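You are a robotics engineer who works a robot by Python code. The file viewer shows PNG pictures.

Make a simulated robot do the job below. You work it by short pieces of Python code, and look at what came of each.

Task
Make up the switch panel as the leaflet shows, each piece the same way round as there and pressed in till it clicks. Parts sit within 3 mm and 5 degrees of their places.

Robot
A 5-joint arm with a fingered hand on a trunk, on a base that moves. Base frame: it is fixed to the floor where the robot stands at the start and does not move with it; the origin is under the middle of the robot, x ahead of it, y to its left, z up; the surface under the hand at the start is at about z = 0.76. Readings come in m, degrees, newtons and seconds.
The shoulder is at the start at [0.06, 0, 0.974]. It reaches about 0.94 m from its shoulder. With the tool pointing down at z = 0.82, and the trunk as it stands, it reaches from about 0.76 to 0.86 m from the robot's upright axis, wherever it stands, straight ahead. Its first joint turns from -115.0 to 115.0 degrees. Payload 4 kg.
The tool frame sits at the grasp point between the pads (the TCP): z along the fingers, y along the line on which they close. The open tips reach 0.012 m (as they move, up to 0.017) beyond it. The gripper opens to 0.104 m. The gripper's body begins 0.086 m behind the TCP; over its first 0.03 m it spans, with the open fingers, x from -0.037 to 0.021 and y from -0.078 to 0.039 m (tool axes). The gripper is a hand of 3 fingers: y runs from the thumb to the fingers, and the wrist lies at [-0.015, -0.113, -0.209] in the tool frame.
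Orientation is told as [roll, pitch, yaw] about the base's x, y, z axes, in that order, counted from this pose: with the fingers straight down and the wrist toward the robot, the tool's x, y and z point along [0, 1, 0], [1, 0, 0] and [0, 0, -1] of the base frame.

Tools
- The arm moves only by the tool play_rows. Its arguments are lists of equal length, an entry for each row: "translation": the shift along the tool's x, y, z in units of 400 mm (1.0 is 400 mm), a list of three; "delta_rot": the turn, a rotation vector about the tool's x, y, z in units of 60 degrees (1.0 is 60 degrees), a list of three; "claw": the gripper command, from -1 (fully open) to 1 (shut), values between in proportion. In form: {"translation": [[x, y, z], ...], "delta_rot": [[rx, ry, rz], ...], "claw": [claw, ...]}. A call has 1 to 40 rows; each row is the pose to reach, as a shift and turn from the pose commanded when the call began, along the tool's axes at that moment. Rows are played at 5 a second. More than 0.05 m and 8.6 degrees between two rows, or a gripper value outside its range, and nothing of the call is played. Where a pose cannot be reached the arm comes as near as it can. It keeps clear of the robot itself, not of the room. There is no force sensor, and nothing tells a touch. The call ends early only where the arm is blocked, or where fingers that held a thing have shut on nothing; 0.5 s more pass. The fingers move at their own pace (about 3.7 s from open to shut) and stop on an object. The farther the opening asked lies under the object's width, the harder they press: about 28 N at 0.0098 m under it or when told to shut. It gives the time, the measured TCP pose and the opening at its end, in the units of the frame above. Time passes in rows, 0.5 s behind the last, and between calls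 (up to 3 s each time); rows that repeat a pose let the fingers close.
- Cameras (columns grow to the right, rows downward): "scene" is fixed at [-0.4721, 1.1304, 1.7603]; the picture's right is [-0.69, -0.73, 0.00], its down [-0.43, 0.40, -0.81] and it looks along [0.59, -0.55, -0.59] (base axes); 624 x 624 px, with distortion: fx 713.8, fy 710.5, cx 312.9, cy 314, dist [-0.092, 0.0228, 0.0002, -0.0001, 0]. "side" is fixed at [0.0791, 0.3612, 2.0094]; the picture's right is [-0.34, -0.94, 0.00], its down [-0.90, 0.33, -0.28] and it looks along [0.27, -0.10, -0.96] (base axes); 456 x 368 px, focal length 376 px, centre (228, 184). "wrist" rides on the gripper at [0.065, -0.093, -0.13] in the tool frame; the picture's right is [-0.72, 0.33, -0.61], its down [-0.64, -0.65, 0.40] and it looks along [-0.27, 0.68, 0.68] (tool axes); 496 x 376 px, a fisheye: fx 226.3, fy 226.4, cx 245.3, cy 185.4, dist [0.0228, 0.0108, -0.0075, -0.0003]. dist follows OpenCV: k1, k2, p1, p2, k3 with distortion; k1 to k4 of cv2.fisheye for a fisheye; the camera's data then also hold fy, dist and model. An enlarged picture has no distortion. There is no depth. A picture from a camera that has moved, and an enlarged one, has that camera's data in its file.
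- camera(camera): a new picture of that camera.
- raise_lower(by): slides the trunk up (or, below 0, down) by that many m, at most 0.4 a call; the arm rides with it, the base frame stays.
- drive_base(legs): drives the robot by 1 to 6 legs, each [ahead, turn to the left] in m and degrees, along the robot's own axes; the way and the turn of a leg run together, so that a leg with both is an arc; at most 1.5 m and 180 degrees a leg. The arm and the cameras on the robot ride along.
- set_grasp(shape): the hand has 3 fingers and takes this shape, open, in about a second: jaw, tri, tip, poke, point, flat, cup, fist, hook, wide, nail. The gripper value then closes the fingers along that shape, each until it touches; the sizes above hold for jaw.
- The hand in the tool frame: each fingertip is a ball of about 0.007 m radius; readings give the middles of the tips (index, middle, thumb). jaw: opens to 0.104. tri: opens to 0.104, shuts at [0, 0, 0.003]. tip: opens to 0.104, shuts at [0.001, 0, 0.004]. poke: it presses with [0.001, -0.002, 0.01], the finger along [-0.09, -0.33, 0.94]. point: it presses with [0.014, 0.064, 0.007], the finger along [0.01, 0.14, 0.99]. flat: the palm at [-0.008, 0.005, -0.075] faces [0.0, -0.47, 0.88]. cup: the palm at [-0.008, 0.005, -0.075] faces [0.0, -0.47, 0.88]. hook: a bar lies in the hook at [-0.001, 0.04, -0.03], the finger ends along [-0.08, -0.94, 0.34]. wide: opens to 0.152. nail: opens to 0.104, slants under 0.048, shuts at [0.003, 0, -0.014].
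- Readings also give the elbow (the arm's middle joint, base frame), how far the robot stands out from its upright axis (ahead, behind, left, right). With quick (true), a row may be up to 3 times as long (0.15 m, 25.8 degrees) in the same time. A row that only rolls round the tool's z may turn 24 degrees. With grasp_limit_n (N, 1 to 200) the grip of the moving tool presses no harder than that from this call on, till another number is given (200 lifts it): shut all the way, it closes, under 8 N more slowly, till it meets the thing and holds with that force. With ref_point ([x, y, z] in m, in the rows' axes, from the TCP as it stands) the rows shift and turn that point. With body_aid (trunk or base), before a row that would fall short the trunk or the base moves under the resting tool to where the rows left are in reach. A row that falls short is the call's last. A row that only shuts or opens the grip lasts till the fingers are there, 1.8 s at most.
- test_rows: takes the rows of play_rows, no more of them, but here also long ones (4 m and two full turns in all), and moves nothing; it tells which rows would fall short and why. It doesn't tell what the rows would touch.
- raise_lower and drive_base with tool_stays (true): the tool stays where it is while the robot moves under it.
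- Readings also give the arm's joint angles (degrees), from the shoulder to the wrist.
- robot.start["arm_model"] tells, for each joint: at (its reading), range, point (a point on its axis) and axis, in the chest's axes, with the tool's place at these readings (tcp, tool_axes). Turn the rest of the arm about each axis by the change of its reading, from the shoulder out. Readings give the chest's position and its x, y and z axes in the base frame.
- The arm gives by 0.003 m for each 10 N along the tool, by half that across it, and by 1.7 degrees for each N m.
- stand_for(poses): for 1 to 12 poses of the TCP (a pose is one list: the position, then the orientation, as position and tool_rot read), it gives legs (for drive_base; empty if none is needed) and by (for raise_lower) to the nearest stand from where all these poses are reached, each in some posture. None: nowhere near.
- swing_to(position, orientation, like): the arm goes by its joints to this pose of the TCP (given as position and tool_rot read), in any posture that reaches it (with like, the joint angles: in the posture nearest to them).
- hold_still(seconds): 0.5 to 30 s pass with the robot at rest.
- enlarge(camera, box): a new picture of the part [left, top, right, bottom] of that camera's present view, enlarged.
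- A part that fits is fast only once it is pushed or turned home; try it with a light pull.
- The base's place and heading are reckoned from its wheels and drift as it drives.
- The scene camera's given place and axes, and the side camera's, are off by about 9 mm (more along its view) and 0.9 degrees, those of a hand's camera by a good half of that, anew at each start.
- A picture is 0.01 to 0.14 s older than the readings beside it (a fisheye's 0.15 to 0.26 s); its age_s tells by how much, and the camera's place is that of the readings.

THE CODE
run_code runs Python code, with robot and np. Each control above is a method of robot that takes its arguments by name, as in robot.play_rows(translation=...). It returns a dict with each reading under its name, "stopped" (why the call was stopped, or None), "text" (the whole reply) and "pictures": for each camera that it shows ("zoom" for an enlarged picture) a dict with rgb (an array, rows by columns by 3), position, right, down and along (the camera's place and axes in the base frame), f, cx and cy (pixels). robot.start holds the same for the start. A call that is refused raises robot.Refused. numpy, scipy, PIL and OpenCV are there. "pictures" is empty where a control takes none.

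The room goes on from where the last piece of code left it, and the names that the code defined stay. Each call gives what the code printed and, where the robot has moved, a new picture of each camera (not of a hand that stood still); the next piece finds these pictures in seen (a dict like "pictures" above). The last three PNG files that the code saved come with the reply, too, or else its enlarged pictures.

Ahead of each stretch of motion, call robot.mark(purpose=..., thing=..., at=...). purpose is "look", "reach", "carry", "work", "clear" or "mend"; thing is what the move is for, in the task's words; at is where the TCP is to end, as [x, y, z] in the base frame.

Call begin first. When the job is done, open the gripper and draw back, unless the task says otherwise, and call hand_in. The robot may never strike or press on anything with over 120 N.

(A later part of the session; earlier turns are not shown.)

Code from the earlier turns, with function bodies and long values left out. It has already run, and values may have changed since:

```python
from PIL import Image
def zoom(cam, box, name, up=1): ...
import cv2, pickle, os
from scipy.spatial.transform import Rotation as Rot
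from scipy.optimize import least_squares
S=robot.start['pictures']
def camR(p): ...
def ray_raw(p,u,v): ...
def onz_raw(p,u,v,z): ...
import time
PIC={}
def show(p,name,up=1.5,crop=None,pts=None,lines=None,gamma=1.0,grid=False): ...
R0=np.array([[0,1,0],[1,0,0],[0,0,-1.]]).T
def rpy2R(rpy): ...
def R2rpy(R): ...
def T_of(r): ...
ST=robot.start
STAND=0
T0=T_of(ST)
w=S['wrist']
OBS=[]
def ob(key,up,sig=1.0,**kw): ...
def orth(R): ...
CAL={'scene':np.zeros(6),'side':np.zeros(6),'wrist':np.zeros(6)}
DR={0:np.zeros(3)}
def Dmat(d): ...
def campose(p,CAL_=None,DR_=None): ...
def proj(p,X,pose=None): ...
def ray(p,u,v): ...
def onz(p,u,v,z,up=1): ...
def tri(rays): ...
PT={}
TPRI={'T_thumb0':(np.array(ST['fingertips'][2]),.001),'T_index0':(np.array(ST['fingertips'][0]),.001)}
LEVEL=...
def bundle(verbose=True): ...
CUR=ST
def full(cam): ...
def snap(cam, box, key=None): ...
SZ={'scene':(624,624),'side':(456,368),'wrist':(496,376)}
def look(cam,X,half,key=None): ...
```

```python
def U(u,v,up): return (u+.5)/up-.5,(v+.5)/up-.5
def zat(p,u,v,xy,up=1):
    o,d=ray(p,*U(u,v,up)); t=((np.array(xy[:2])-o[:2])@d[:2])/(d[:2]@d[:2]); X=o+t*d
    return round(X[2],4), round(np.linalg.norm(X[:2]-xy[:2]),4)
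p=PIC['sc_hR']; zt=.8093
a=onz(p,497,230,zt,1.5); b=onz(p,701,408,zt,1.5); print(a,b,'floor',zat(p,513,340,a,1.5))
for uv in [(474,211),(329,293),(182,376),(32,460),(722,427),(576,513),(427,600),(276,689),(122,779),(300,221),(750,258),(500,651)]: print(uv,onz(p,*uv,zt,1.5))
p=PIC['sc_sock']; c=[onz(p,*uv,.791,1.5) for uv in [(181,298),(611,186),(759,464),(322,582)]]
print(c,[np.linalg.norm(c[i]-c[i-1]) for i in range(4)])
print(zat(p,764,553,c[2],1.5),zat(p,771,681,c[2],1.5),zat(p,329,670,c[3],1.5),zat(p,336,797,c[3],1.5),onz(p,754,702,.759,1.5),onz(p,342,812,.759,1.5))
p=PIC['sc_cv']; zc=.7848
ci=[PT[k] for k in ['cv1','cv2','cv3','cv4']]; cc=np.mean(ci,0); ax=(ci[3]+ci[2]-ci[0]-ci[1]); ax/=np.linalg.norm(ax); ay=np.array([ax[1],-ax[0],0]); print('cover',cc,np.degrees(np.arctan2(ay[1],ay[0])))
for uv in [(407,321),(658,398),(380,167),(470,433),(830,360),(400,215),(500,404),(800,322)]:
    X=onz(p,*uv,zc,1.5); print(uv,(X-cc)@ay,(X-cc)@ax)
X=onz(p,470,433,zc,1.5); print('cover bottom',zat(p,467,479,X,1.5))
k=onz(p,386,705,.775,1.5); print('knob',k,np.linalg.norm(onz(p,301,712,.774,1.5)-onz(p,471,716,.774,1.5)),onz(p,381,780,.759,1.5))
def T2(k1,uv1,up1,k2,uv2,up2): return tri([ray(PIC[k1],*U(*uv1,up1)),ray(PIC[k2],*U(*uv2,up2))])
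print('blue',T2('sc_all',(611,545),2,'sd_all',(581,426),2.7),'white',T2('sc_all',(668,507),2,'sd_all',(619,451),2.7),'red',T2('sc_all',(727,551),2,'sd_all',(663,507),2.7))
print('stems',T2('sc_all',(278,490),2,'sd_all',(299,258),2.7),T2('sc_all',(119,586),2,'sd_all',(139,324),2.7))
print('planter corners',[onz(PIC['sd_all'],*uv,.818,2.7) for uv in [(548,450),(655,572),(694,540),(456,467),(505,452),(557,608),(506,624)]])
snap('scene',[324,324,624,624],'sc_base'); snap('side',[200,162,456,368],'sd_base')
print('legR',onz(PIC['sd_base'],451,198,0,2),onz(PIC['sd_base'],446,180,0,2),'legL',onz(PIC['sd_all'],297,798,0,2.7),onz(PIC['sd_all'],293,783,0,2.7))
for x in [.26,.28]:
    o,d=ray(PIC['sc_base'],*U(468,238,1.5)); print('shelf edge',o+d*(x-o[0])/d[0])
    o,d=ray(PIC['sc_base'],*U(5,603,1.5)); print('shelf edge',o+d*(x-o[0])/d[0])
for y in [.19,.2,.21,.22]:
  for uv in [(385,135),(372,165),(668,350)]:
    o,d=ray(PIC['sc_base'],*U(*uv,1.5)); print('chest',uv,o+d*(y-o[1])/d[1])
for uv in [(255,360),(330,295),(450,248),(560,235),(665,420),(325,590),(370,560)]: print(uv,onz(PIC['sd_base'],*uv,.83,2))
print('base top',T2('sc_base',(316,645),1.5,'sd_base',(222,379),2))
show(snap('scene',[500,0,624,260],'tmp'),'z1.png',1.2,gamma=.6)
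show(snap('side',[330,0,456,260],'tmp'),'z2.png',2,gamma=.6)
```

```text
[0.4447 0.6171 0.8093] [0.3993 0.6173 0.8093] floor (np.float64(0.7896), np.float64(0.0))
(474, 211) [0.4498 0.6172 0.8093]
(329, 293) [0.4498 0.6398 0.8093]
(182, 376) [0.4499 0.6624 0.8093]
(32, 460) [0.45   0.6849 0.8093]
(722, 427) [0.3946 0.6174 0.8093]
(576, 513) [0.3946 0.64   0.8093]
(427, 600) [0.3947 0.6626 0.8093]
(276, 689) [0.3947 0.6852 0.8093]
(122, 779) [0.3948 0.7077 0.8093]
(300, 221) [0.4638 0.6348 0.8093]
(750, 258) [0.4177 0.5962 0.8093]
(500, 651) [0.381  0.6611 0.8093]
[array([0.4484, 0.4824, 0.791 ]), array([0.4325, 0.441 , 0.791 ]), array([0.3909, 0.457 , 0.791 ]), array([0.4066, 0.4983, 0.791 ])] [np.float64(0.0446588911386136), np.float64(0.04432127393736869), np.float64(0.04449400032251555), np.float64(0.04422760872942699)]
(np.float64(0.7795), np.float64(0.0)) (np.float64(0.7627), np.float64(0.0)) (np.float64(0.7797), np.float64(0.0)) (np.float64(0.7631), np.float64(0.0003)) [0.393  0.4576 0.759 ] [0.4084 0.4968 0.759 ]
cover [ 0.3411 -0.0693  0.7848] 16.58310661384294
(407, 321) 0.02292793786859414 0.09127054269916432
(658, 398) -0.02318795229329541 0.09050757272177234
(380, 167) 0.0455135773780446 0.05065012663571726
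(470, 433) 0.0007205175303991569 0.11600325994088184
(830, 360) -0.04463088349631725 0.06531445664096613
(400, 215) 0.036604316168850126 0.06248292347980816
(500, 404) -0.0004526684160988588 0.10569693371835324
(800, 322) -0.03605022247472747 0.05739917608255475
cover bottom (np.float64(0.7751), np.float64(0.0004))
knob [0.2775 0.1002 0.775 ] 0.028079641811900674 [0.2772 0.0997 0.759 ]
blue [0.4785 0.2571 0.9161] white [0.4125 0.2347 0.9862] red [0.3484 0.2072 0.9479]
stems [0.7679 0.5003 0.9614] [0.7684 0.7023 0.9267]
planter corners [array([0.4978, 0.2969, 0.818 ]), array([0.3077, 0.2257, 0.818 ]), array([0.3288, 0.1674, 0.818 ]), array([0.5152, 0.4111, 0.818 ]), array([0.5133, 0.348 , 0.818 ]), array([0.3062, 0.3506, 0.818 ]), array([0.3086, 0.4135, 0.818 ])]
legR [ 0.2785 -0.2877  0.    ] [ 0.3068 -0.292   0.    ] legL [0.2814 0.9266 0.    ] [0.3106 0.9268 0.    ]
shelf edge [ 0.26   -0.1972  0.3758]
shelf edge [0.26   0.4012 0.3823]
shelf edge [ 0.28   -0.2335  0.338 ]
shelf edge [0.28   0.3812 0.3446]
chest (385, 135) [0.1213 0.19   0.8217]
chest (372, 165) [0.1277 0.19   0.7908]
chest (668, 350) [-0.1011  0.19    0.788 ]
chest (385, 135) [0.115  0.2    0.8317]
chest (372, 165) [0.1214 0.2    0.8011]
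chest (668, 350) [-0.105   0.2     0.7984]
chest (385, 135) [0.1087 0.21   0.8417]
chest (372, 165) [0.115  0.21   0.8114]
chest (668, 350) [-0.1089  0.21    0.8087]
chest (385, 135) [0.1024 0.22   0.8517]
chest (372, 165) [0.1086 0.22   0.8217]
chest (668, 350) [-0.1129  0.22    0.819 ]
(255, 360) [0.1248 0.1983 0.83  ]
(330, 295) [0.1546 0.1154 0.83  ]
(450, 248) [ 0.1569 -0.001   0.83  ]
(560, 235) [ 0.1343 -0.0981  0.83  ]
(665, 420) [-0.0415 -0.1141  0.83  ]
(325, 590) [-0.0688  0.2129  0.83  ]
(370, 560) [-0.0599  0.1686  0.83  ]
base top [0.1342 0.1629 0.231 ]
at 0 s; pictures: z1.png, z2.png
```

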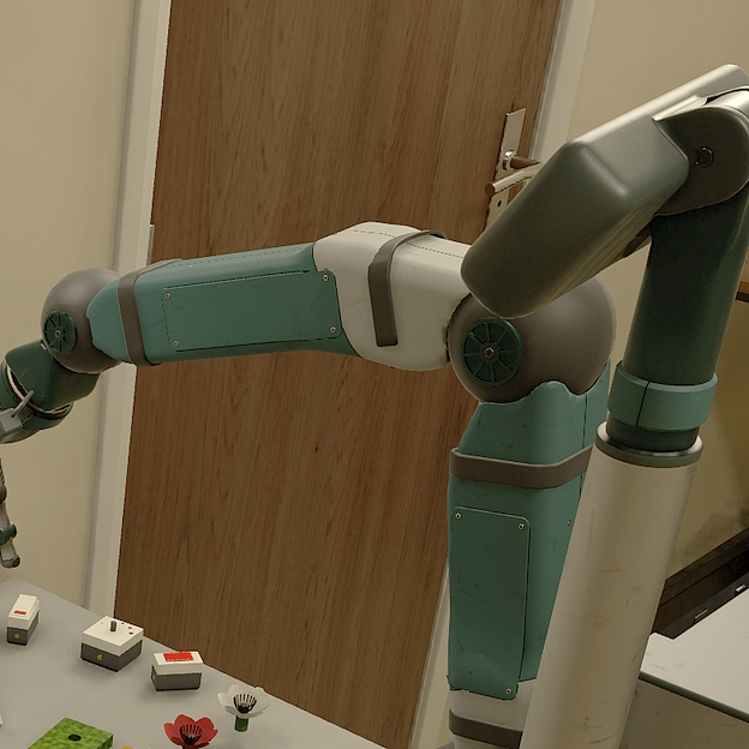

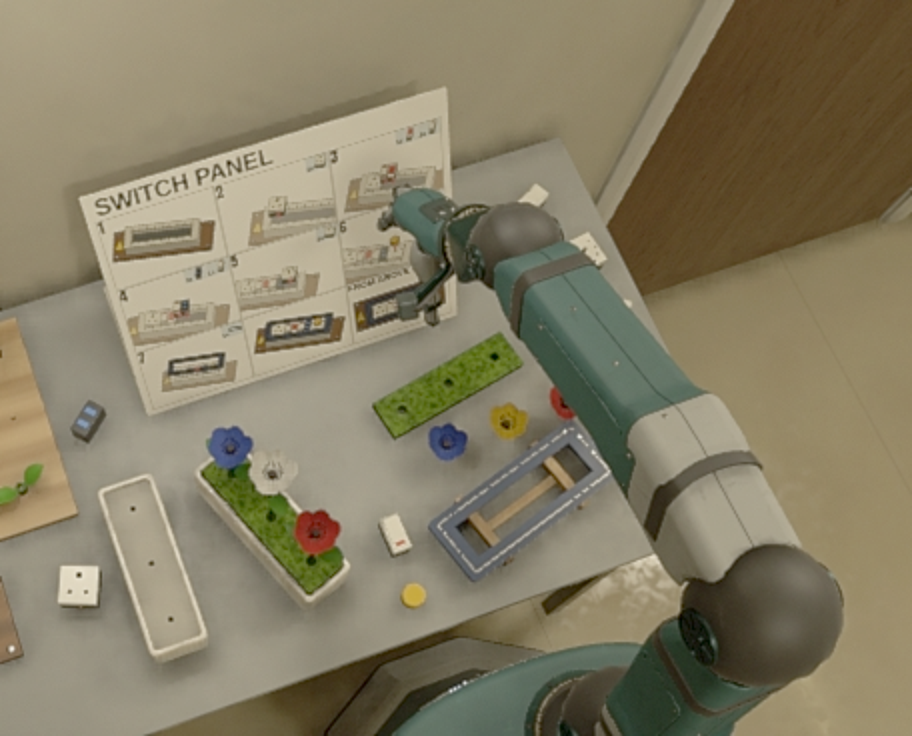

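```python
from scipy.ndimage import map_coordinates, gaussian_filter1d
def mkT(pos,rv=(0,0,0),yaw=None):
    T=np.eye(4); T[:3,:3]=cv2.Rodrigues(np.array(rv,float) if yaw is None else np.array([0,0,np.radians(yaw)]))[0]; T[:3,3]=pos; return T
def tf(T,X): return np.asarray(X,float)@T[:3,:3].T+T[:3,3]
inv=np.linalg.inv
def desc(T): return 'pos %s rpy %s'%(T[:3,3].round(4),Rot.from_matrix(T[:3,:3]).as_euler('xyz',degrees=True).round(2))
# part frame: origin middle of top face, x = the module's "up", z up
def box_segs(L,W,oc,white=True,rocker=False):
    a,b=L/2,W/2; segs=[]
    C=[np.array(c) for c in [(a,b),(-a,b),(-a,-b),(a,-b)]]
    N=[(0,1),(-1,0),(0,-1),(1,0)]
    vis=[(oc[:2]-C[i])@np.array(N[i])/np.linalg.norm(oc) for i in range(4)]
    for i in range(4):
        p,q=C[i],C[(i+1)%4]
        if vis[i]<0.0:
            if not rocker: segs.append((np.r_[p*(1-.00018/abs(p)),-.00018],np.r_[q*(1-.00018/abs(q)),-.00018],1.))
        elif vis[i]>0.08:
            segs.append((np.r_[p,-.0003],np.r_[q,-.0003],.4))
            if white: segs.append((np.r_[p,-.0115],np.r_[q,-.0115],1.))
        if (vis[i]>0)!=(vis[i-1]>0):
            segs.append((np.r_[p*(1-.00018/abs(p)),-.001],np.r_[p*(1-.00018/abs(p)),-.011],.7)); segs.append((np.r_[p,-.013],np.r_[p,-.027],.7))
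    return segs
def rect_segs(cx,cy,a,b,z,w=1.,slope=0):
    C=[np.array([cx+s*a,cy+t*b,z+slope*s*a]) for s,t in [(1,1),(-1,1),(-1,-1),(1,-1)]]
    return [(C[i],C[(i+1)%4],w) for i in range(4)]
def circ_segs(cx,cy,r,z,n=10,w=1.):
    r=r/np.cos(np.pi/n)
    C=[np.array([cx+r*np.cos(t),cy+r*np.sin(t),z]) for t in np.arange(n)*2*np.pi/n]
    return [(C[i],C[(i+1)%n],w) for i in range(n)]
def find_edges(p,T,segs,search,step=.003,thr=3.,pose=None,mask=None):
    pose=pose or campose(p)
    if '_f' not in p: p['_f']=p['rgb'].astype(np.float32)
    img=p['_f']; H,W=img.shape[:2]; out=[]
    for A,B,w in segs:
        Ln=np.linalg.norm(B-A); n=max(1,int(Ln/step)); m=min(.15,.001/Ln)
        for t in m+(1-2*m)*(np.arange(n)+.5)/n:
            X=A+(B-A)*t; dX=(B-A)*(1-2*m)/n*.4
            Xw=tf(T,X)
            if mask is not None and mask(pose[0],Xw): continue
            q=proj(p,tf(T,[X,X-dX,X+dX]),pose); tg=q[2]-q[1]; tl=np.linalg.norm(tg)
            if tl<1e-6: continue
            nr=np.array([-tg[1],tg[0]])/tl
            sc=p['f']/max(1e-3,((Xw-pose[0])@pose[1][:,2]) if 'dist' not in p else np.linalg.norm(Xw-pose[0]))
            s=max(2.5,search*sc); ss=np.arange(-s-2,s+2.01,.5)
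            P=q[0]+ss[:,None,None]*nr+np.linspace(-.5,.5,5)[None,:,None]*tg
            if P[...,0].min()<0 or P[...,1].min()<0 or P[...,0].max()>W-1 or P[...,1].max()>H-1: continue
            pr=cv2.remap(img,P[...,0].astype(np.float32),P[...,1].astype(np.float32),cv2.INTER_LINEAR).mean(1)
            g=np.linalg.norm(gaussian_filter1d(pr,1.6,axis=0,order=1,mode='nearest'),axis=1)*2
            gw=g*np.exp(-.5*(ss/(s*.8))**2)
            pk=[i for i in range(3,len(g)-3) if g[i]>=g[i-1] and g[i]>g[i+1] and g[i]>thr]
            if not pk: continue
            i=max(pk,key=lambda i:gw[i]); off=.5*(g[i-1]-g[i+1])/(g[i-1]-2*g[i]+g[i+1]-1e-9)
            out.append((X,q[0]+nr*(ss[i]+.5*off),nr,w*min(1,g[i]/8)/max(.5,sc*.00012)))
    return out
def fit(model,T,pics,sig=(.01,.01,1e-5,1e-4,1e-4,10),searches=(.003,.0015,.0008,.0006),mask=None,verbose=True,TF=None):
    "pose of model; sig = prior sigmas in the part's axes (m, deg); TF: per picture frame in which T is given"
    sg=np.r_[sig[:3],np.radians(sig[3:])]; x=np.zeros(6); poses=[campose(p) for p in pics]
    TF=TF or [np.eye(4)]*len(pics)
    Tx=lambda x:T@mkT(x[:3],x[3:])
    for s in searches:
        Tc=Tx(x); E=[]
        for p,po,F in zip(pics,poses,TF):
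            e=find_edges(p,F@Tc,model(tf(inv(F@Tc),po[0])),s,pose=po,mask=mask)
            E.append([np.array([k[i] for k in e]) for i in range(4)] if e else None)
        def res(x,det=False):
            r=[((proj(p,tf(F@Tx(x),e[0]),po)-e[1])*e[2]).sum(1)*e[3] for p,po,e,F in zip(pics,poses,E,TF) if e is not None]
            return r if det else np.concatenate(r)
        def res2(x):
            r=res(x); return np.r_[np.sign(r)*np.sqrt(2*np.log1p(r*r/2)),x/sg*2]
        sol=least_squares(res2,x,x_scale=np.minimum(sg,[1e-3]*3+[.02]*3)); x=sol.x
    if verbose:
        sd=2*np.sqrt(np.diag(inv(sol.jac.T@sol.jac)))
        print('  fit',[(len(r),int((abs(r)<1.5).sum())) for r in res(x,True)],'move',(x[:3]*1e3).round(2),np.degrees(x[3:]).round(2),'sd',(sd[:3]*1e3).round(2),np.degrees(sd[3:]).round(2))
    return Tx(x)
def overlay(p,items,name=None,up=1.5,crop=None,gamma=.8,pts=None):
    po=campose(p); L=[]
    for it in items:
        model,T=it[:2]; col=it[2] if len(it)>2 else (0,255,0)
        for A,B,w in model(tf(inv(T),po[0])):
            X=tf(T,[A,B])
            if 'dist' not in p and ((X-po[0])@po[1][:,2]).min()<.01: continue
            q=proj(p,X,po); L.append((q[0],q[1],col))
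    return show(p,name,up,crop,lines=L,gamma=gamma,pts=pts)
def tile(ims,name,cols=None):
    cols=cols or len(ims); w=max(i.width for i in ims); h=max(i.height for i in ims); rows=-(-len(ims)//cols)
    M=Image.new('RGB',(w*cols,h*rows))
    for k,i in enumerate(ims): M.paste(i,((k%cols)*w,(k//cols)*h))
    M.save(name)
ML=.0446; W2=.0444; W1=.0219; ZT=.791
M_sock=lambda oc: box_segs(ML,W2,oc)+circ_segs(.012,0,.0042,.0001)+circ_segs(-.008,.0095,.003,.0001)+circ_segs(-.008,-.0095,.003,.0001)
M_dim=lambda oc: box_segs(ML,W2,oc)
M_lamp=lambda oc: box_segs(ML,W1,oc)
M_usb=lambda oc: box_segs(ML,W1,oc,white=False)
M_sw=lambda oc: box_segs(ML,W1,oc,rocker=True)
p=PIC['sc_r']; print('swB',[onz(p,*uv,.7795,1.5) for uv in [(110,336),(179,346),(216,283)]])
p=PIC['sc_c']; print('swA',[onz(p,*uv,.7795,1.5) for uv in [(75,544),(200,613),(254,580)]])
PART={'sock':mkT([.4196,.4697,ZT],yaw=-21),'dim':mkT([.620,-.273,ZT],yaw=-81.5),'lamp':mkT([.5402,-.2778,ZT],yaw=52.5),'usb':mkT([.6184,.398,ZT],yaw=-47.7)}
for n,k,uvs in [('swB','sc_r',[(110,336),(179,346),(216,283)]),('swA','sc_c',[(254,580),(200,613),(75,544)])]:
    a,b,c=[onz(PIC[k],*uv,.7795,1.5) for uv in uvs]; d=b-c
    PART[n]=mkT([*((a+c)/2)[:2],ZT],yaw=np.degrees(np.arctan2(d[1],d[0])))
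MOD={'sock':M_sock,'dim':M_dim,'lamp':M_lamp,'usb':M_usb,'swA':M_sw,'swB':M_sw}
ims=[];ims2=[]
for n in PART:
    c=PART[n][:3,3]-[0,0,.01]
    pics=[look('scene',c,.05,'t_sc_'+n)]
    if n in('sock','usb','swA'): pics.append(look('side',c,.05,'t_sd_'+n))
    if n in('dim','lamp'): pics.append(PIC['w0_b'])
    PART[n]=fit(MOD[n],PART[n],pics,searches=(.0015,.0008,.0006)); print(n,desc(PART[n]))
    ims.append(overlay(pics[0],[(MOD[n],PART[n])],up=1,crop=[82,82,542,542]))
    if len(pics)>1 and n not in ('dim','lamp'): ims2.append(overlay(pics[1],[(MOD[n],PART[n])],up=1.5,crop=[78,34,378,334]))
tile(ims,'z1.png',3); tile(ims2,'z2.png')
```

```text
swB [array([ 0.7139, -0.2176,  0.7795]), array([ 0.6951, -0.2284,  0.7795]), array([ 0.7144, -0.2665,  0.7795])]
swA [array([0.3744, 0.1073, 0.7795]), array([0.3304, 0.1059, 0.7795]), array([0.3301, 0.0841, 0.7795])]
  fit [(128, 104), (128, 94)] move [ 0.05 -0.02  0.  ] [-0.   -0.   -0.04] sd [0.05 0.03 0.01] [0.   0.   0.13]
sock pos [0.4196 0.4697 0.791 ] rpy [ -0.    -0.   -21.04]
  fit [(98, 90), (98, 94)] move [0.22 0.25 0.  ] [ 0.   -0.   -0.27] sd [0.09 0.06 0.01] [0.   0.   0.23]
dim pos [ 0.6203 -0.2732  0.791 ] rpy [  0.    -0.   -81.77]
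  fit [(77, 63), (74, 67)] move [-0.09  0.17  0.  ] [-0.   -0.   -0.22] sd [0.07 0.08 0.01] [0.   0.   0.34]
lamp pos [ 0.54   -0.2778  0.791 ] rpy [-0.   -0.   52.28]
  fit [(56, 55), (56, 52)] move [-0.1   0.07  0.  ] [-0.   -0.   -0.69] sd [0.07 0.04 0.01] [0.   0.   0.19]
usb pos [0.6184 0.3981 0.791 ] rpy [ -0.    -0.   -48.39]
  fit [(56, 56)] move [-0.69 -0.13  0.  ] [-0.    0.    0.82] sd [0.17 0.06 0.01] [0.   0.   0.24]
swB pos [ 0.7146 -0.2426  0.791 ] rpy [ -0.     0.   117.64]
  fit [(56, 52), (55, 53)] move [-0.22  0.35 -0.  ] [ 0.   -0.   -0.39] sd [0.07 0.06 0.01] [0.   0.   0.26]
swA pos [0.3525 0.0954 0.791 ] rpy [   0.     -0.   -178.65]
at 0 s; pictures: z1.png, z2.png
```

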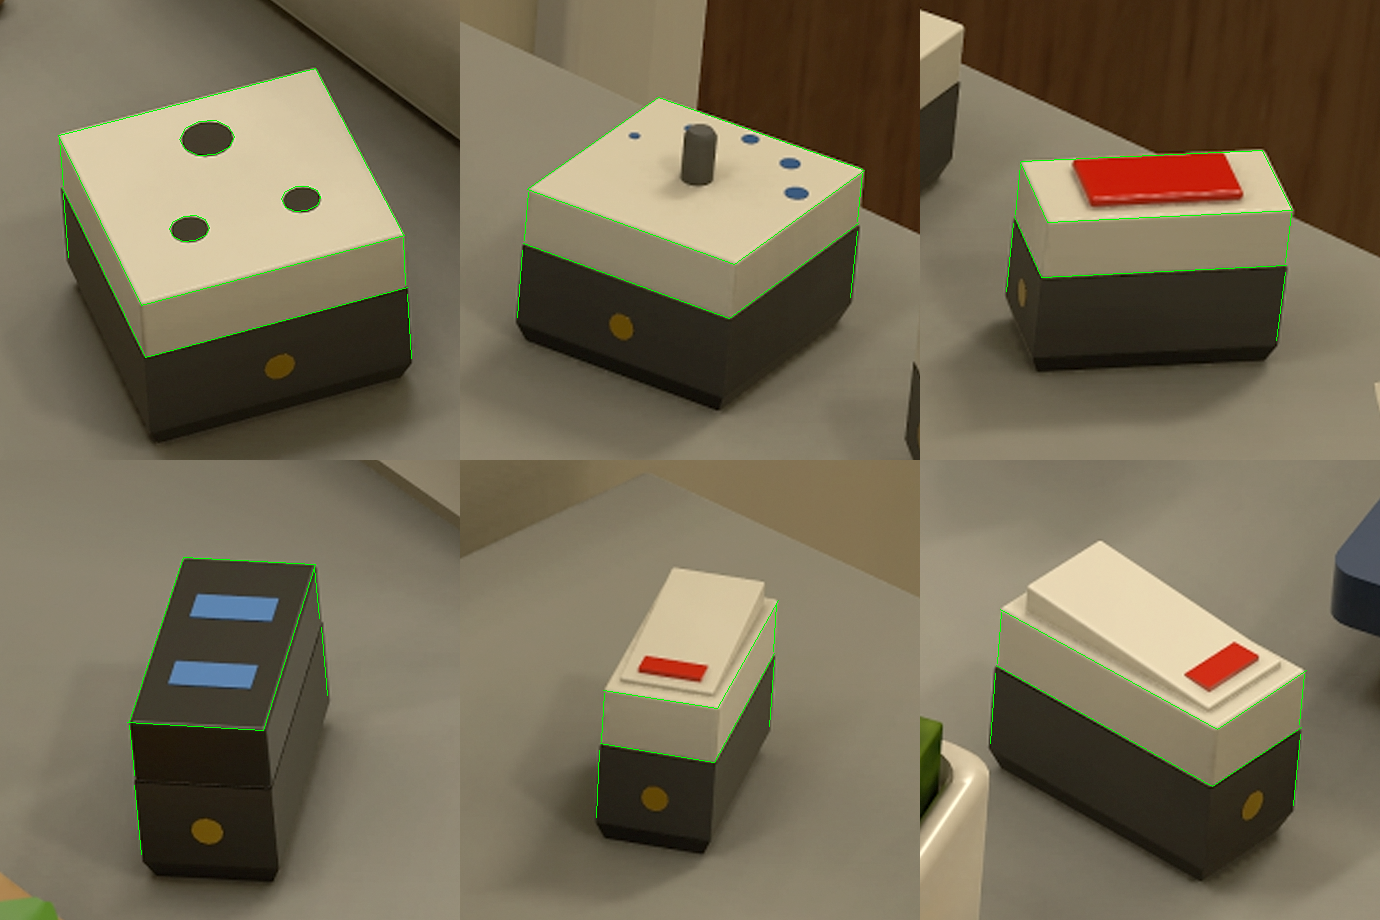

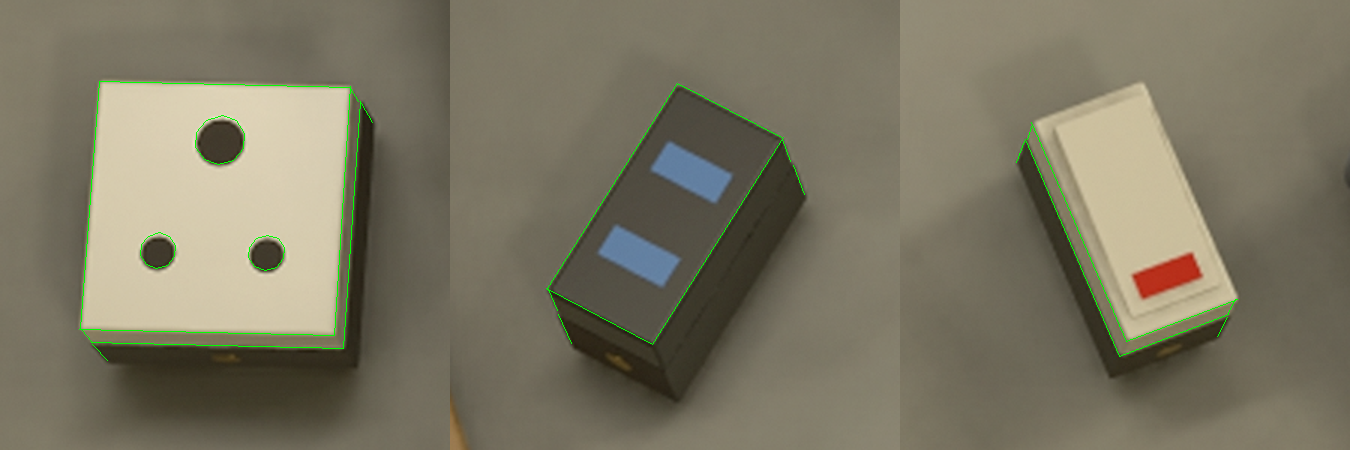

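```python
def inpart(n,p,u,v,dz,T=None):
    T=PART[n] if T is None else T
    o,d=ray(p,u,v); o=tf(inv(T),o); d=T[:3,:3].T@d; return ((o+d*(dz-o[2])/d[2])*1e3).round(2)
def tl(u,v): return u%460+82,v%460+82
print('usb',[inpart('usb',PIC['t_sc_usb'],*tl(*uv),.0002) for uv in [(197,595),(279,599),(274,620),(191,616),(176,661),(258,666),(252,688),(169,684)]])
print('lamp',[inpart('lamp',PIC['t_sc_lamp'],*tl(*uv),z) for uv,z in [((1073,159),.002),((1225,153),.002),((1241,197),0),((1090,205),0)]])
print('lamp w',[inpart('lamp',PIC['w0_b'],*U(*uv,2),z) for uv,z in [((378,486),.002),((417,590),.002),((385,628),0.001),((347,519),0)]])
print('dim',[(tf(inv(PART['dim']),PT[k])*1e3).round(2) for k in ['d1','d2','d3','d4','d5']], inpart('dim',PIC['t_sc_dim'],*tl(697,176),0),inpart('dim',PIC['t_sc_dim'],*tl(700,131),.010))
def tsd(u,v): return U(u%450,v,1.5)[0]+78,U(u%450,v,1.5)[1]+34
for a,b in [((1101,541),(1142,88)),((1029,586),(1059,124)),((1209,703),(1137,313)),((1280,660),(1222,279)),((1185,673),(1134,274)),((1234,644),(1193,252)),((1258,657),(1203,276)),((1209,687),(1143,299))]:
    print((tf(inv(PART['swA']),tri([ray(PIC['t_sc_swA'],*tl(*a)),ray(PIC['t_sd_swA'],*tsd(*b))]))*1e3).round(2))
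PITCH=.02257
def M_house(oc):
    s=rect_segs(0,0,.0227,.0903,0)
    s+=[(np.array([k*.0413,-.106,0]),np.array([k*.0413,.106,0]),.7) for k in (1,-1)]+[(np.array([-.036,k*.1113,0]),np.array([.036,k*.1113,0]),.7) for k in (1,-1)]
    for i in range(-4,5):
        for k in (1,-1): s+=rect_segs(k*.0276,i*PITCH,.0035,.00075,.0001,1.5)
    return s
HOUSE=mkT([.4224,.7074,.8093],yaw=-.15)
hp=[look('scene',HOUSE[:3,3],.1,'h_sc'),look('side',HOUSE[:3,3],.1,'h_sd')]
HOUSE=fit(M_house,HOUSE,hp,sig=(.01,.01,.001,1e-4,1e-4,10),searches=(.0006,.0005)); print(desc(HOUSE))
overlay(hp[0],[(M_house,HOUSE)],'z1.png',2); overlay(hp[1],[(M_house,HOUSE)],'z2.png',2.5)
```

```text
usb [array([11.77,  6.53,  0.2 ]), array([11.87, -6.91,  0.2 ]), array([ 6.18, -7.18,  0.2 ]), array([6.06, 6.37, 0.2 ]), array([-6.09,  6.39,  0.2 ]), array([-6.24, -6.98,  0.2 ]), array([-12.11,  -7.14,   0.2 ]), array([-12.24,   6.29,   0.2 ])]
lamp [array([13.71, -7.15,  2.  ]), array([-13.98,  -6.64,   2.  ]), array([-14.1 ,   5.76,   0.  ]), array([13.45,  5.95,  0.  ])]
lamp w [array([13.96, -6.91,  2.  ]), array([-13.55,  -7.04,   2.  ]), array([-13.51,   7.33,   1.  ]), array([13.37,  6.01, -0.  ])]
dim [array([ 6.36, 17.54,  0.1 ]), array([15.12, 10.66, -0.  ]), array([18.55,  0.15,  0.05]), array([ 15.18, -10.48,   0.11]), array([  6.44, -17.25,   0.07])] [0.88 0.38 0.  ] [-0.37 -0.08 10.  ]
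[-19.86   9.85   3.79]
[-19.44  -7.43   3.89]
[18.06 -7.54  0.74]
[17.82  9.83 -0.01]
[11.3  -5.41  1.9 ]
[11.33  6.46  1.43]
[16.23  6.38  1.52]
[16.33 -5.71  2.01]
  fit [(410, 368), (432, 401)] move [0.22 0.24 0.1 ] [ 0.   -0.   -0.08] sd [0.04 0.02 0.05] [0.   0.   0.02]
pos [0.4226 0.7076 0.8094] rpy [ 0.   -0.   -0.23]
at 0 s; pictures: z1.png, z2.png
```

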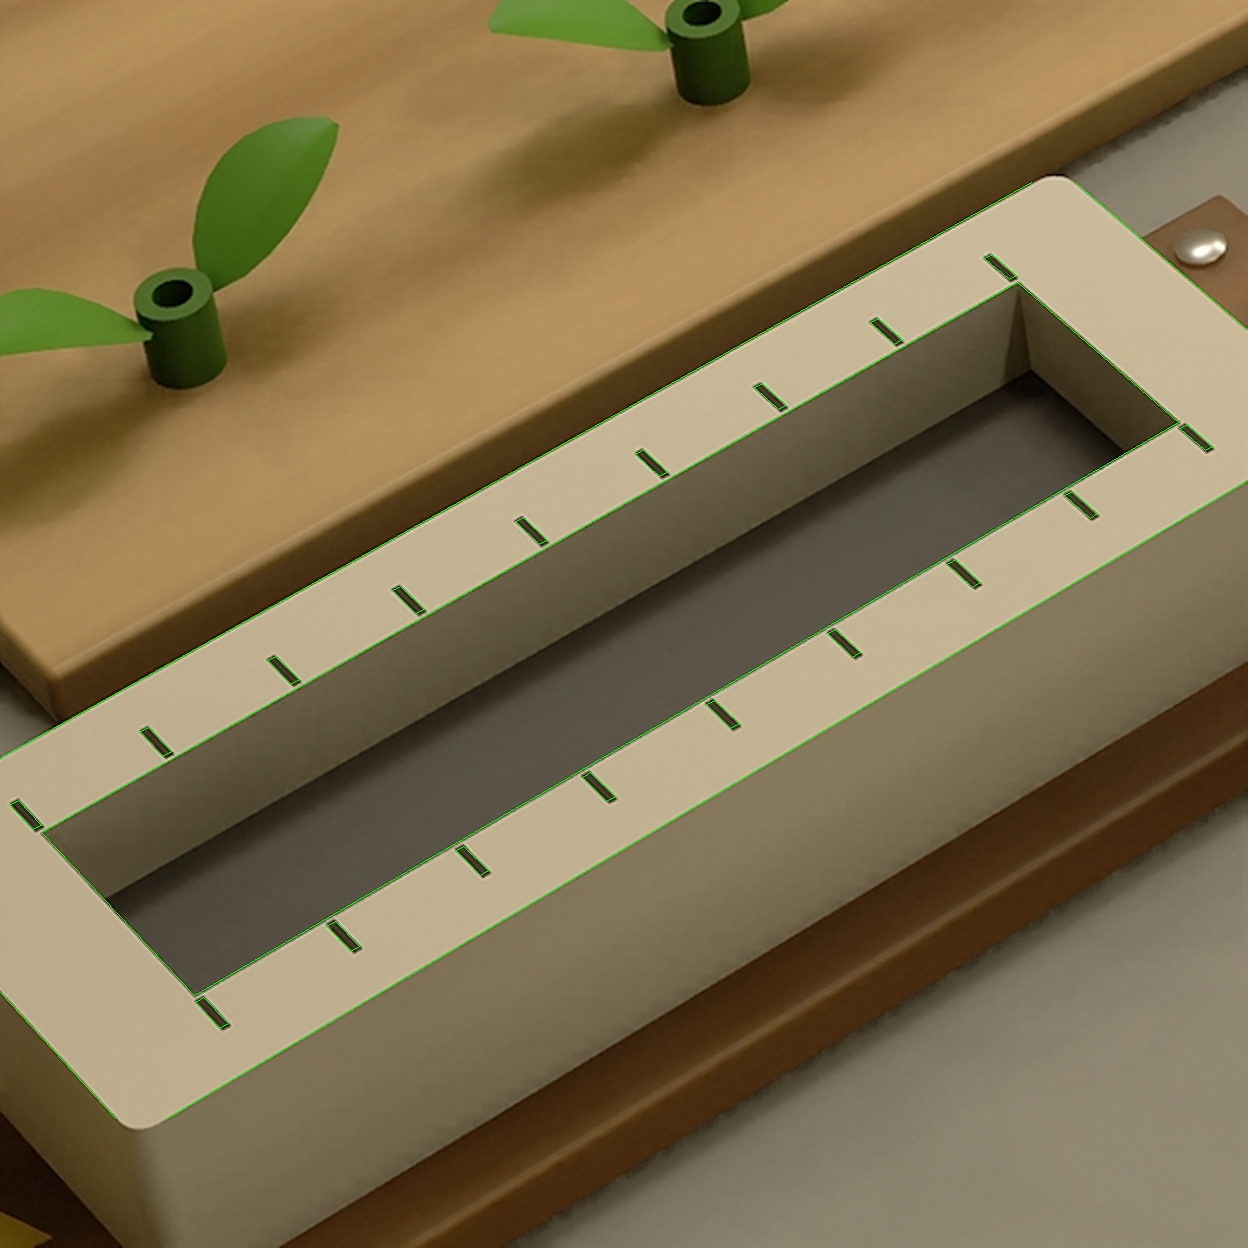

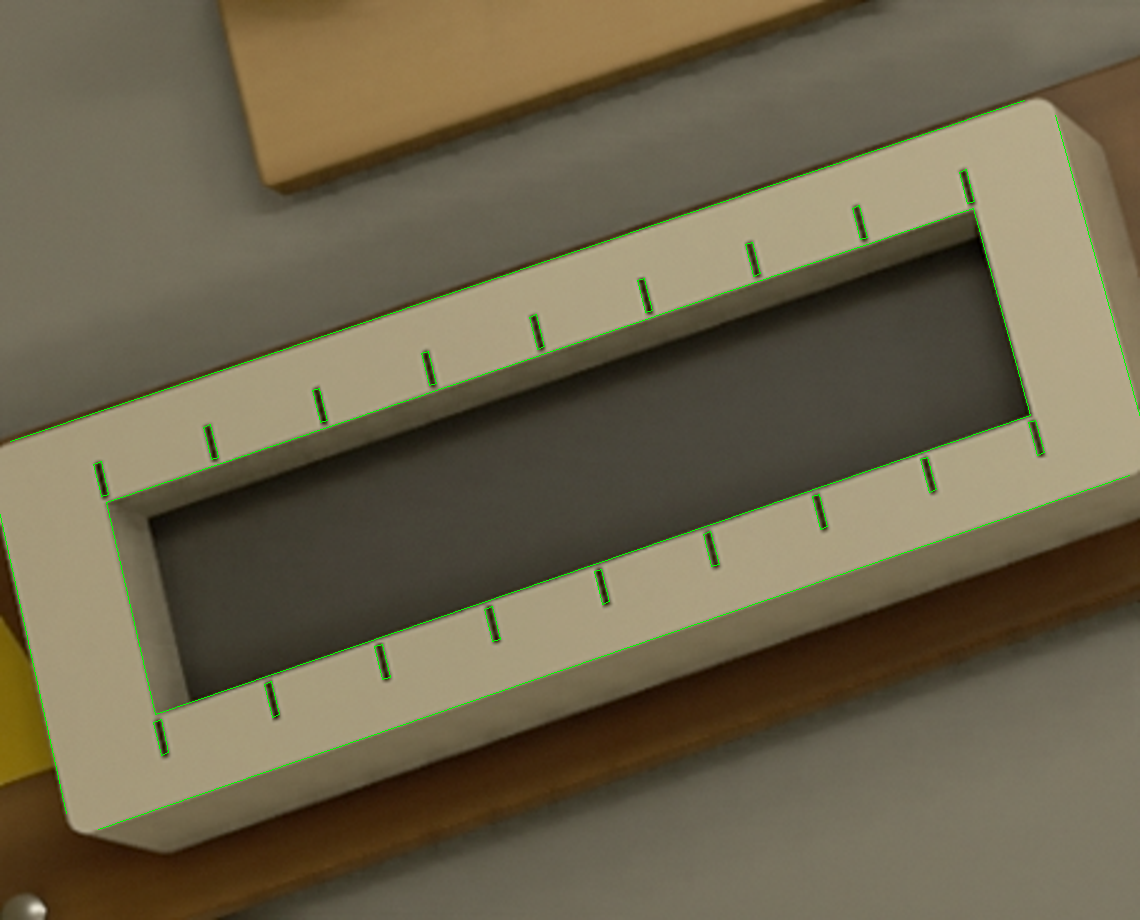

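```python
M_usb=lambda oc: box_segs(ML,W1,oc,white=False)+rect_segs(.009,0,.003,.0067,.0002,1.5)+rect_segs(-.009,0,.003,.0067,.0002,1.5)
M_dim=lambda oc: box_segs(ML,W2,oc)+sum([circ_segs(.0185*np.cos(np.radians(a)),.0185*np.sin(np.radians(a)),r,.0001,6) for a,r in zip([70,35,0,-35,-70],[.0011,.00135,.0016,.00185,.0021])],[])
def M_sw(oc):
    s=box_segs(ML,W1,oc,rocker=True)
    return s+rect_segs(.0138,0,.0025,.006,.0017,.5,slope=-.1)
MOD.update(usb=M_usb,dim=M_dim,swA=M_sw,swB=M_sw)
AM=ST['arm_model']; JI=[0,1,3,5,6]
Q0=np.array(AM['at'])[JI]; AX=np.array(AM['axis'])[JI]; AX/=np.linalg.norm(AX,axis=1)[:,None]; PO=np.array(AM['point'])[JI]; RNG=np.array(AM['range'])[JI]
TM=np.eye(4); TM[:3,:3]=orth(np.array(AM['tool_axes']).T); TM[:3,3]=AM['tcp']
def FK(q,pts=False):
    T=np.eye(4); P=[]
    for i in range(5):
        P.append(tf(T,PO[i]))
        A=mkT([0,0,0],AX[i]*np.radians(q[i]-Q0[i])); A[:3,3]=PO[i]-A[:3,:3]@PO[i]; T=T@A
    return (T@TM,P) if pts else T@TM
WT=tf(inv(TM),PO[3]); AT=TM[:3,:3].T@AX[4]; print('wrist in tool',WT,AT)
SH=PO[1]; L1=np.linalg.norm(PO[2]-PO[1]); L2=np.linalg.norm(PO[3]-PO[2])
def _ang(v): return np.degrees(np.arctan2(np.hypot(v[0],v[1]),v[2]))
A1=_ang(PO[2]-PO[1]); A2=_ang(PO[3]-PO[2]); A3=_ang(AX[4])
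wrap=lambda a:(a+180)%360-180
def IK(T):
    "T in chest frame -> q, feasible T, orientation change (deg), wrist distance"
    T=T.copy(); Rin=T[:3,:3].copy()
    for it in range(25):
        W=tf(T,WT)-SH; al=np.arctan2(W[1],W[0]); n=np.array([-np.sin(al),np.cos(al),0]); a=T[:3,:3]@AT
        e=a@n
        if abs(e)<1e-6: break
        ax=np.cross(n,a); ax/=np.linalg.norm(ax); T[:3,:3]=cv2.Rodrigues(ax*np.arcsin(e)*.7)[0]@T[:3,:3]
    u=np.array([np.cos(al),np.sin(al),0]); d=np.linalg.norm(W); dd=min(d,L1+L2-1e-6)
    b=_ang(W); a1=b-np.degrees(np.arccos((L1**2+dd**2-L2**2)/(2*L1*dd))); a2=b+np.degrees(np.arccos((L2**2+dd**2-L1**2)/(2*L2*dd))); a3=np.degrees(np.arctan2(a@u,a[2]))%360
    q=np.array([-np.degrees(al),Q0[1]+a1-A1,Q0[2]+(a2-a1)-(A2-A1),Q0[3]+(a3-a2)-(A3-A2),0])
    rv=Rot.from_matrix(FK(q)[:3,:3].T@T[:3,:3]).as_rotvec(); q[4]=np.degrees(rv@AT)
    return q,T,np.degrees(Rot.from_matrix(Rin.T@T[:3,:3]).magnitude()),d
print(IK(FK([20,30,80,50,140]))[0])
def chest(b,z): return mkT([b[0],b[1],z],yaw=b[2])
def arc(b,d,t):
    h=np.radians(b[2]); t_=np.radians(t); c=d*np.sinc(t_/2/np.pi)
    return np.array([b[0]+c*np.cos(h+t_/2),b[1]+c*np.sin(h+t_/2),b[2]+t])
def slot(i): return HOUSE@mkT([0,(4-i)*PITCH,.012])
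GOAL={'sock':slot(1),'s1':slot(2.5),'lamp':slot(3.5),'s2':slot(4.5),'usb':slot(5.5),'dim':slot(7)}
PART['cover']=mkT([.3411,-.0693,.7848],yaw=16.6); GOAL['cover']=HOUSE@mkT([0,0,.010])
PART['knob']=mkT([.2775,.1001,.775]); GOAL['knob']=slot(7)@mkT([0,0,.016])
def Gp(phi,h=0,th=0,pos=(0,0,0)):
    T=np.eye(4); T[:3,:3]=rpy2R([phi,th,h]); T[:3,3]=pos; return T
def cons(T,b,zc):
    W=tf(T,WT); a=T[:3,:3]@AT; h=np.radians(b[2]); s=np.array([b[0]+.06*np.cos(h),b[1]+.06*np.sin(h),zc]); v=W-s
    al=np.degrees(np.arctan2(v[1],v[0])); e=(np.degrees(np.arctan2(a[1],a[0]))-al+90)%180-90
    return e,np.linalg.norm(v),wrap(b[2]-al)
def base_pen(b):
    h=np.radians(b[2]); R=np.array([[np.cos(h),-np.sin(h)],[np.sin(h),np.cos(h)]])
    C=np.array([[.135,-.11],[.16,0],[.13,.21],[-.11,.21],[-.27,.1],[-.27,-.1]])@R.T+b[:2]
    return [max(0,C[:,0].max()-.2)]+[max(0,.40-np.hypot(b[0]-.295,b[1]-y)) for y in (-.305,.94)]
ZC=1.05
def plan(seq,b0,x0,verbose=True,first_turn=True,fixphi={},skip_first_pick=False):
    n=len(seq)
    def run(x,det=False):
        b=np.array(b0,float); r=[]; out=[]
        if first_turn: b=arc(b,x[-2],x[-1]); r+=[x[-2]*.5,x[-1]*.001]; r+=[100*v for v in base_pen(b)]
        for i,(nm,g,h) in enumerate(seq):
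            phi=fixphi.get(nm,x[5*i+4])
            r.append(.4*(phi/30)**2); r.append(max(0,abs(phi)-36))
            if nm.startswith('sw'): r.append(max(0,10-abs(phi)))
            for j,T in enumerate([PART[nm],GOAL[g]]):
                if skip_first_pick and i==0 and j==0: continue
                d,t=x[5*i+2*j:5*i+2*j+2]
                for s in (.2,.4,.6,.8,1): r+=[100*v for v in base_pen(arc(b,d*s,t*s))]
                b=arc(b,d,t); m=np.sqrt(d*d+(t*.006)**2+1e-6); r.append(np.sqrt(m+.12*m/(m+.03)))
                TT=T@Gp(phi,h)
                if nm=='knob':
                    TT=T@Gp(0,np.degrees(np.arctan2(T[1,3]-b[1],T[0,3]-b[0])))
                e,dist,q1=cons(TT,b,ZC)
                r+=[0 if nm=='knob' else e*2,100*max(0,dist-.675),100*max(0,.31-dist),max(0,abs(q1)-105)]
                out.append((nm,'place' if j else 'pick',round(d,3),round(t,1),b.round(3),round(phi,1),round(e,1),round(dist,3),round(q1)))
        return out if det else np.array(r)
    sol=least_squares(run,x0,x_scale=np.r_[np.tile([.1,10,.1,10,10],n),.1,10],max_nfev=60)
    if verbose:
        print('cost',sol.cost*2,'first',sol.x[-2:])
        for o in run(sol.x,True): print(*o)
    return sol.x
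seqA=[('sock','sock',0),('swA','s1',0),('lamp','lamp',0),('swB','s2',180),('usb','usb',0),('dim','dim',0),('knob','knob',0),('cover','cover',0)]
x0=np.array([.45,0,.13,0,10, -.63,0,.63,0,10, -1.4,0,1.58,0,-15, -.7,-15,.3,10,28, .05,0,-.1,0,28, -.15,-20,.1,0,35, 0,0,0,0,0, -.5,10,.9,10,0, -.1,88.])
t0=time.time(); xA=plan(seqA,[0,0,0],x0); print(time.time()-t0)
```

```text
wrist in tool [-0.0151 -0.1135 -0.2092] [-0.      0.6018  0.7987]
[ 19.9898  29.9954  80.0132  49.9934 140.0096]
cost 23.488580487482174 first [-0.1539 97.4694]
sock pick 0.409 -1.1 [-0.139  0.304 96.386] 24.0 -0.0 0.434 89
sock place 0.079 -14.2 [-0.138  0.382 82.197] 24.0 -0.0 0.5 54
swA pick -0.517 14.2 [-0.145 -0.134 96.358] 16.2 0.0 0.665 75
swA place 0.543 12.5 [ -0.263   0.396 108.836] 16.2 -0.0 0.63 89
lamp pick -1.234 -21.7 [-0.092 -0.819 87.145] -11.6 0.2 0.678 50
lamp place 1.605 3.3 [-0.059  0.785 90.486] -11.6 -0.2 0.382 105
swB pick -0.787 -7.2 [-0.102  0.    83.329] 37.6 -0.5 0.694 106
swB place 0.414 -21.8 [ 0.023  0.393 61.57 ] 37.6 0.0 0.627 23
usb pick 0.059 6.7 [ 0.048  0.446 68.248] 30.6 -0.0 0.405 83
usb place -0.156 0.7 [-0.009  0.301 68.911] 30.6 -0.0 0.361 35
dim pick -0.066 -21.8 [-0.044  0.245 47.072] 34.9 -0.0 0.675 92
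dim place -0.071 -0.3 [-0.093  0.193 46.795] 34.9 -0.0 0.455 10
knob pick -0.116 10.6 [-0.164  0.102 57.419] -0.0 12.5 0.31 70
knob place 0.0 0.0 [-0.164  0.102 57.442] -0.0 2.5 0.624 18
cover pick -0.255 15.1 [-0.271 -0.128 72.541] -13.0 0.0 0.48 73
cover place 0.945 11.3 [-0.078  0.796 83.861] -13.0 -0.0 0.399 101
4.848347187042236
at 0 s; pictures: none, as the robot has not moved
```

```python
from scipy.optimize import minimize
def base_pen(b):
    h=np.radians(b[2]); c,s=np.cos(h),np.sin(h)
    cx=max(px*c-py*s for px,py in [(.135,-.11),(.16,0),(.13,.21),(-.11,.21),(-.27,.1),(-.27,-.1)])+b[0]
    return [max(0,cx-.19),max(0,-.15-b[0])]+[max(0,.40-np.hypot(b[0]-.295,b[1]-y)) for y in (-.305,.94)]
def leg_to(b,xy):
    v=np.array(xy)-b[:2]; c=np.hypot(*v); a=wrap(np.degrees(np.arctan2(v[1],v[0]))-b[2]); sg=1
    if abs(a)>90: a=wrap(a+180); sg=-1
    return sg*c/np.sinc(np.radians(a)/np.pi),2*a
def plan(seq,b0,x0,verbose=True,first_turn=True,fixphi={},skip_first_pick=False,still=(),nf=150):
    def run(x,det=False,W=1):
        b=np.array(b0,float); r=[]; out=[]
        if first_turn: b=arc(b,x[-2],x[-1]); r+=[x[-2]*.5,x[-1]*.001]; r+=[W*100*v for v in base_pen(b)]
        for i,(nm,g,h) in enumerate(seq):
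            phi=fixphi.get(nm,x[5*i+4])
            r.append(.5*(phi/30)**2); r.append(.25*phi/30*(4 if nm=='cover' else 2 if nm=='sock' else 1)); r.append(max(0,abs(phi)-35))
            if nm.startswith('sw'): r.append(max(0,10-abs(phi)))
            for j,T in enumerate([PART[nm],GOAL[g]]):
                if skip_first_pick and i==0 and j==0: continue
                d,t=x[5*i+2*j:5*i+2*j+2]
                if (nm,j) in still: d=t=0
                for s in (.25,.5,.75,1): r+=[W*100*v for v in base_pen(arc(b,d*s,t*s))]
                b=arc(b,d,t); r+=[(d*d+.01)**.25,t*.012]
                TT=T@Gp(phi,h)
                if nm=='knob': TT=T@Gp(0,np.degrees(np.arctan2(T[1,3]-b[1],T[0,3]-b[0])))
                e,dist,q1=cons(TT,b,ZC)
                r+=[0 if nm=='knob' else e*W,W*100*max(0,dist-.67),W*100*max(0,.31-dist),W*max(0,abs(q1)-105)]
                out.append((nm,'place' if j else 'pick',round(d,3),round(t,1),b.round(3),round(phi,1),round(e,1),round(dist,3),round(q1)))
        return out if det else np.array(r)
    x=np.array(x0,float)
    for W in (.05,.2,1):
        sol=least_squares(lambda x:run(x,W=W),x,x_scale=np.r_[np.tile([.1,10,.1,10,10],len(seq)),.1,10],max_nfev=nf); x=sol.x
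    if verbose:
        print('cost',sol.cost*2,'first',x[-2:])
        for o in run(x,True): print(*o)
    return x
t0=time.time(); xA=plan(seqA,[0,0,0],x0,nf=60); print(time.time()-t0)
seqB=[('sock','sock',0),('swB','s1',180),('lamp','lamp',0),('swA','s2',0),('usb','usb',0),('dim','dim',0),('knob','knob',0),('cover','cover',0)]
x1=np.array([.45,0,.13,0,10, -.4,-15,.3,10,28, -1.2,0,1.58,0,-15, -.8,0,.6,0,10, .0,0,-.1,0,28, -.15,-20,.1,0,35, 0,0,0,0,0, -.5,10,.9,10,0, -.1,88.])
xB=plan(seqB,[0,0,0],x1,nf=60); print(time.time()-t0)
```

```text
cost 19.832212961880778 first [ -0.01   112.2383]
sock pick 0.364 -3.1 [ -0.133   0.334 109.103] 21.3 -0.0 0.441 104
sock place 0.071 -10.9 [-0.15   0.403 98.164] 21.3 -0.0 0.52 73
swA pick -0.458 1.8 [-0.078 -0.049 99.983] 9.8 0.0 0.573 86
swA place 0.583 -5.5 [-0.151  0.529 94.522] 9.8 0.1 0.477 82
lamp pick -1.453 3.8 [ 0.011 -0.914 98.341] -4.2 0.5 0.678 52
lamp place 1.608 -15.5 [-0.005  0.689 82.811] -4.2 -0.4 0.308 88
swB pick -0.695 0.1 [-0.091 -0.    82.919] 36.2 -1.4 0.686 106
swB place 0.409 -16.8 [ 0.018  0.392 66.098] 36.2 -0.0 0.63 28
usb pick 0.117 11.7 [ 0.054  0.503 77.75 ] 24.2 -0.0 0.434 98
usb place -0.136 4.9 [ 0.031  0.37  82.635] 24.2 -0.0 0.31 54
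dim pick -0.129 -23.8 [-0.011  0.249 58.858] 32.7 -0.0 0.67 105
dim place 0.001 8.0 [-0.011  0.249 66.87 ] 32.7 -0.0 0.368 31
knob pick -0.353 5.2 [-0.135 -0.081 72.06 ] -0.0 11.4 0.31 60
knob place 0.082 5.1 [-0.113 -0.002 77.179] -0.0 3.4 0.67 31
cover pick -0.21 5.3 [-0.15  -0.208 82.504] -6.3 0.0 0.38 74
cover place 0.922 -0.1 [-0.029  0.706 82.435] -6.3 -0.0 0.335 91
5.7124903202056885
cost 9.677225268406723 first [  0.0789 100.0326]
sock pick 0.311 -0.4 [-0.009  0.359 99.656] 19.3 -0.0 0.31 97
sock place 0.128 -6.2 [-0.023  0.487 93.473] 19.3 -0.0 0.368 70
swB pick -0.45 -15.1 [-0.055  0.039 78.347] 32.7 -0.0 0.67 105
swB place 0.446 -3.6 [ 0.048  0.472 74.752] 32.7 -0.0 0.583 39
lamp pick -1.273 16.6 [-0.105 -0.787 91.388] -13.7 0.0 0.67 57
lamp place 1.607 -4.1 [-0.086  0.82  87.306] -13.7 -0.0 0.413 105
swA pick -0.875 9.5 [-0.055 -0.054 96.815] 11.1 0.0 0.55 81
swA place 0.569 -23.2 [-0.008  0.509 73.595] 11.1 -0.0 0.31 60
usb pick 0.027 10.7 [-0.003  0.536 84.318] 23.3 -0.0 0.505 105
usb place -0.183 10.8 [-0.003  0.353 95.076] 23.3 -0.0 0.36 68
dim pick -0.124 -34.6 [-0.029  0.233 60.487] 34.9 -0.0 0.67 105
dim place -0.03 6.5 [-0.043  0.206 66.948] 34.9 -0.0 0.416 30
knob pick -0.285 7.3 [-0.138 -0.063 74.214] 0.0 12.0 0.31 65
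knob place 0.073 6.0 [-0.121  0.008 80.168] 0.0 3.7 0.67 35
cover pick -0.222 4.8 [-0.15  -0.212 85.017] -6.0 0.0 0.384 76
cover place 0.924 -1.3 [-0.06   0.707 83.755] -6.0 -0.0 0.367 92
11.638531684875488
at 0 s; pictures: none, as the robot has not moved
```

```python
def Tw(): return Dmat(DR[STAND])@T_of(CUR)
def tipcirc(p,tips=None):
    T=Dmat(DR[p['stand']])@p['T']; X=tf(T,tips if tips is not None else CUR['fingertips']); o,R=campose(p); L=[]
    for x in X:
        d=(x-o)/np.linalg.norm(x-o); a=np.cross(d,[0,0,1.]); a/=np.linalg.norm(a); b=np.cross(d,a)
        q=proj(p,[x+.007*(a*np.cos(t)+b*np.sin(t)) for t in np.linspace(0,2*np.pi,25)])
        L+=[(q[i],q[i+1],(255,0,255)) for i in range(0,24,2)]
    return L
p=look('scene',tf(Tw(),[0,-.01,-.07]),.11,'sc_hand0b'); show(p,'z1.png',2,gamma=.55,lines=tipcirc(p))
a=look('wrist',tf(Tw(),CUR['fingertips'][0]),.04,'w0_i'); b=look('wrist',tf(Tw(),CUR['fingertips'][2]),.03,'w0_t')
tile([show(a,None,1.3,gamma=.55,lines=tipcirc(a)),show(b,None,1.3,gamma=.55,lines=tipcirc(b))],'z2.png')
p=PIC['sd_hand0']; show(p,'z3.png',3,crop=[80,0,330,368],gamma=.55,lines=tipcirc(p))
```

```text
at 0 s; pictures: z1.png, z2.png, z3.png
```

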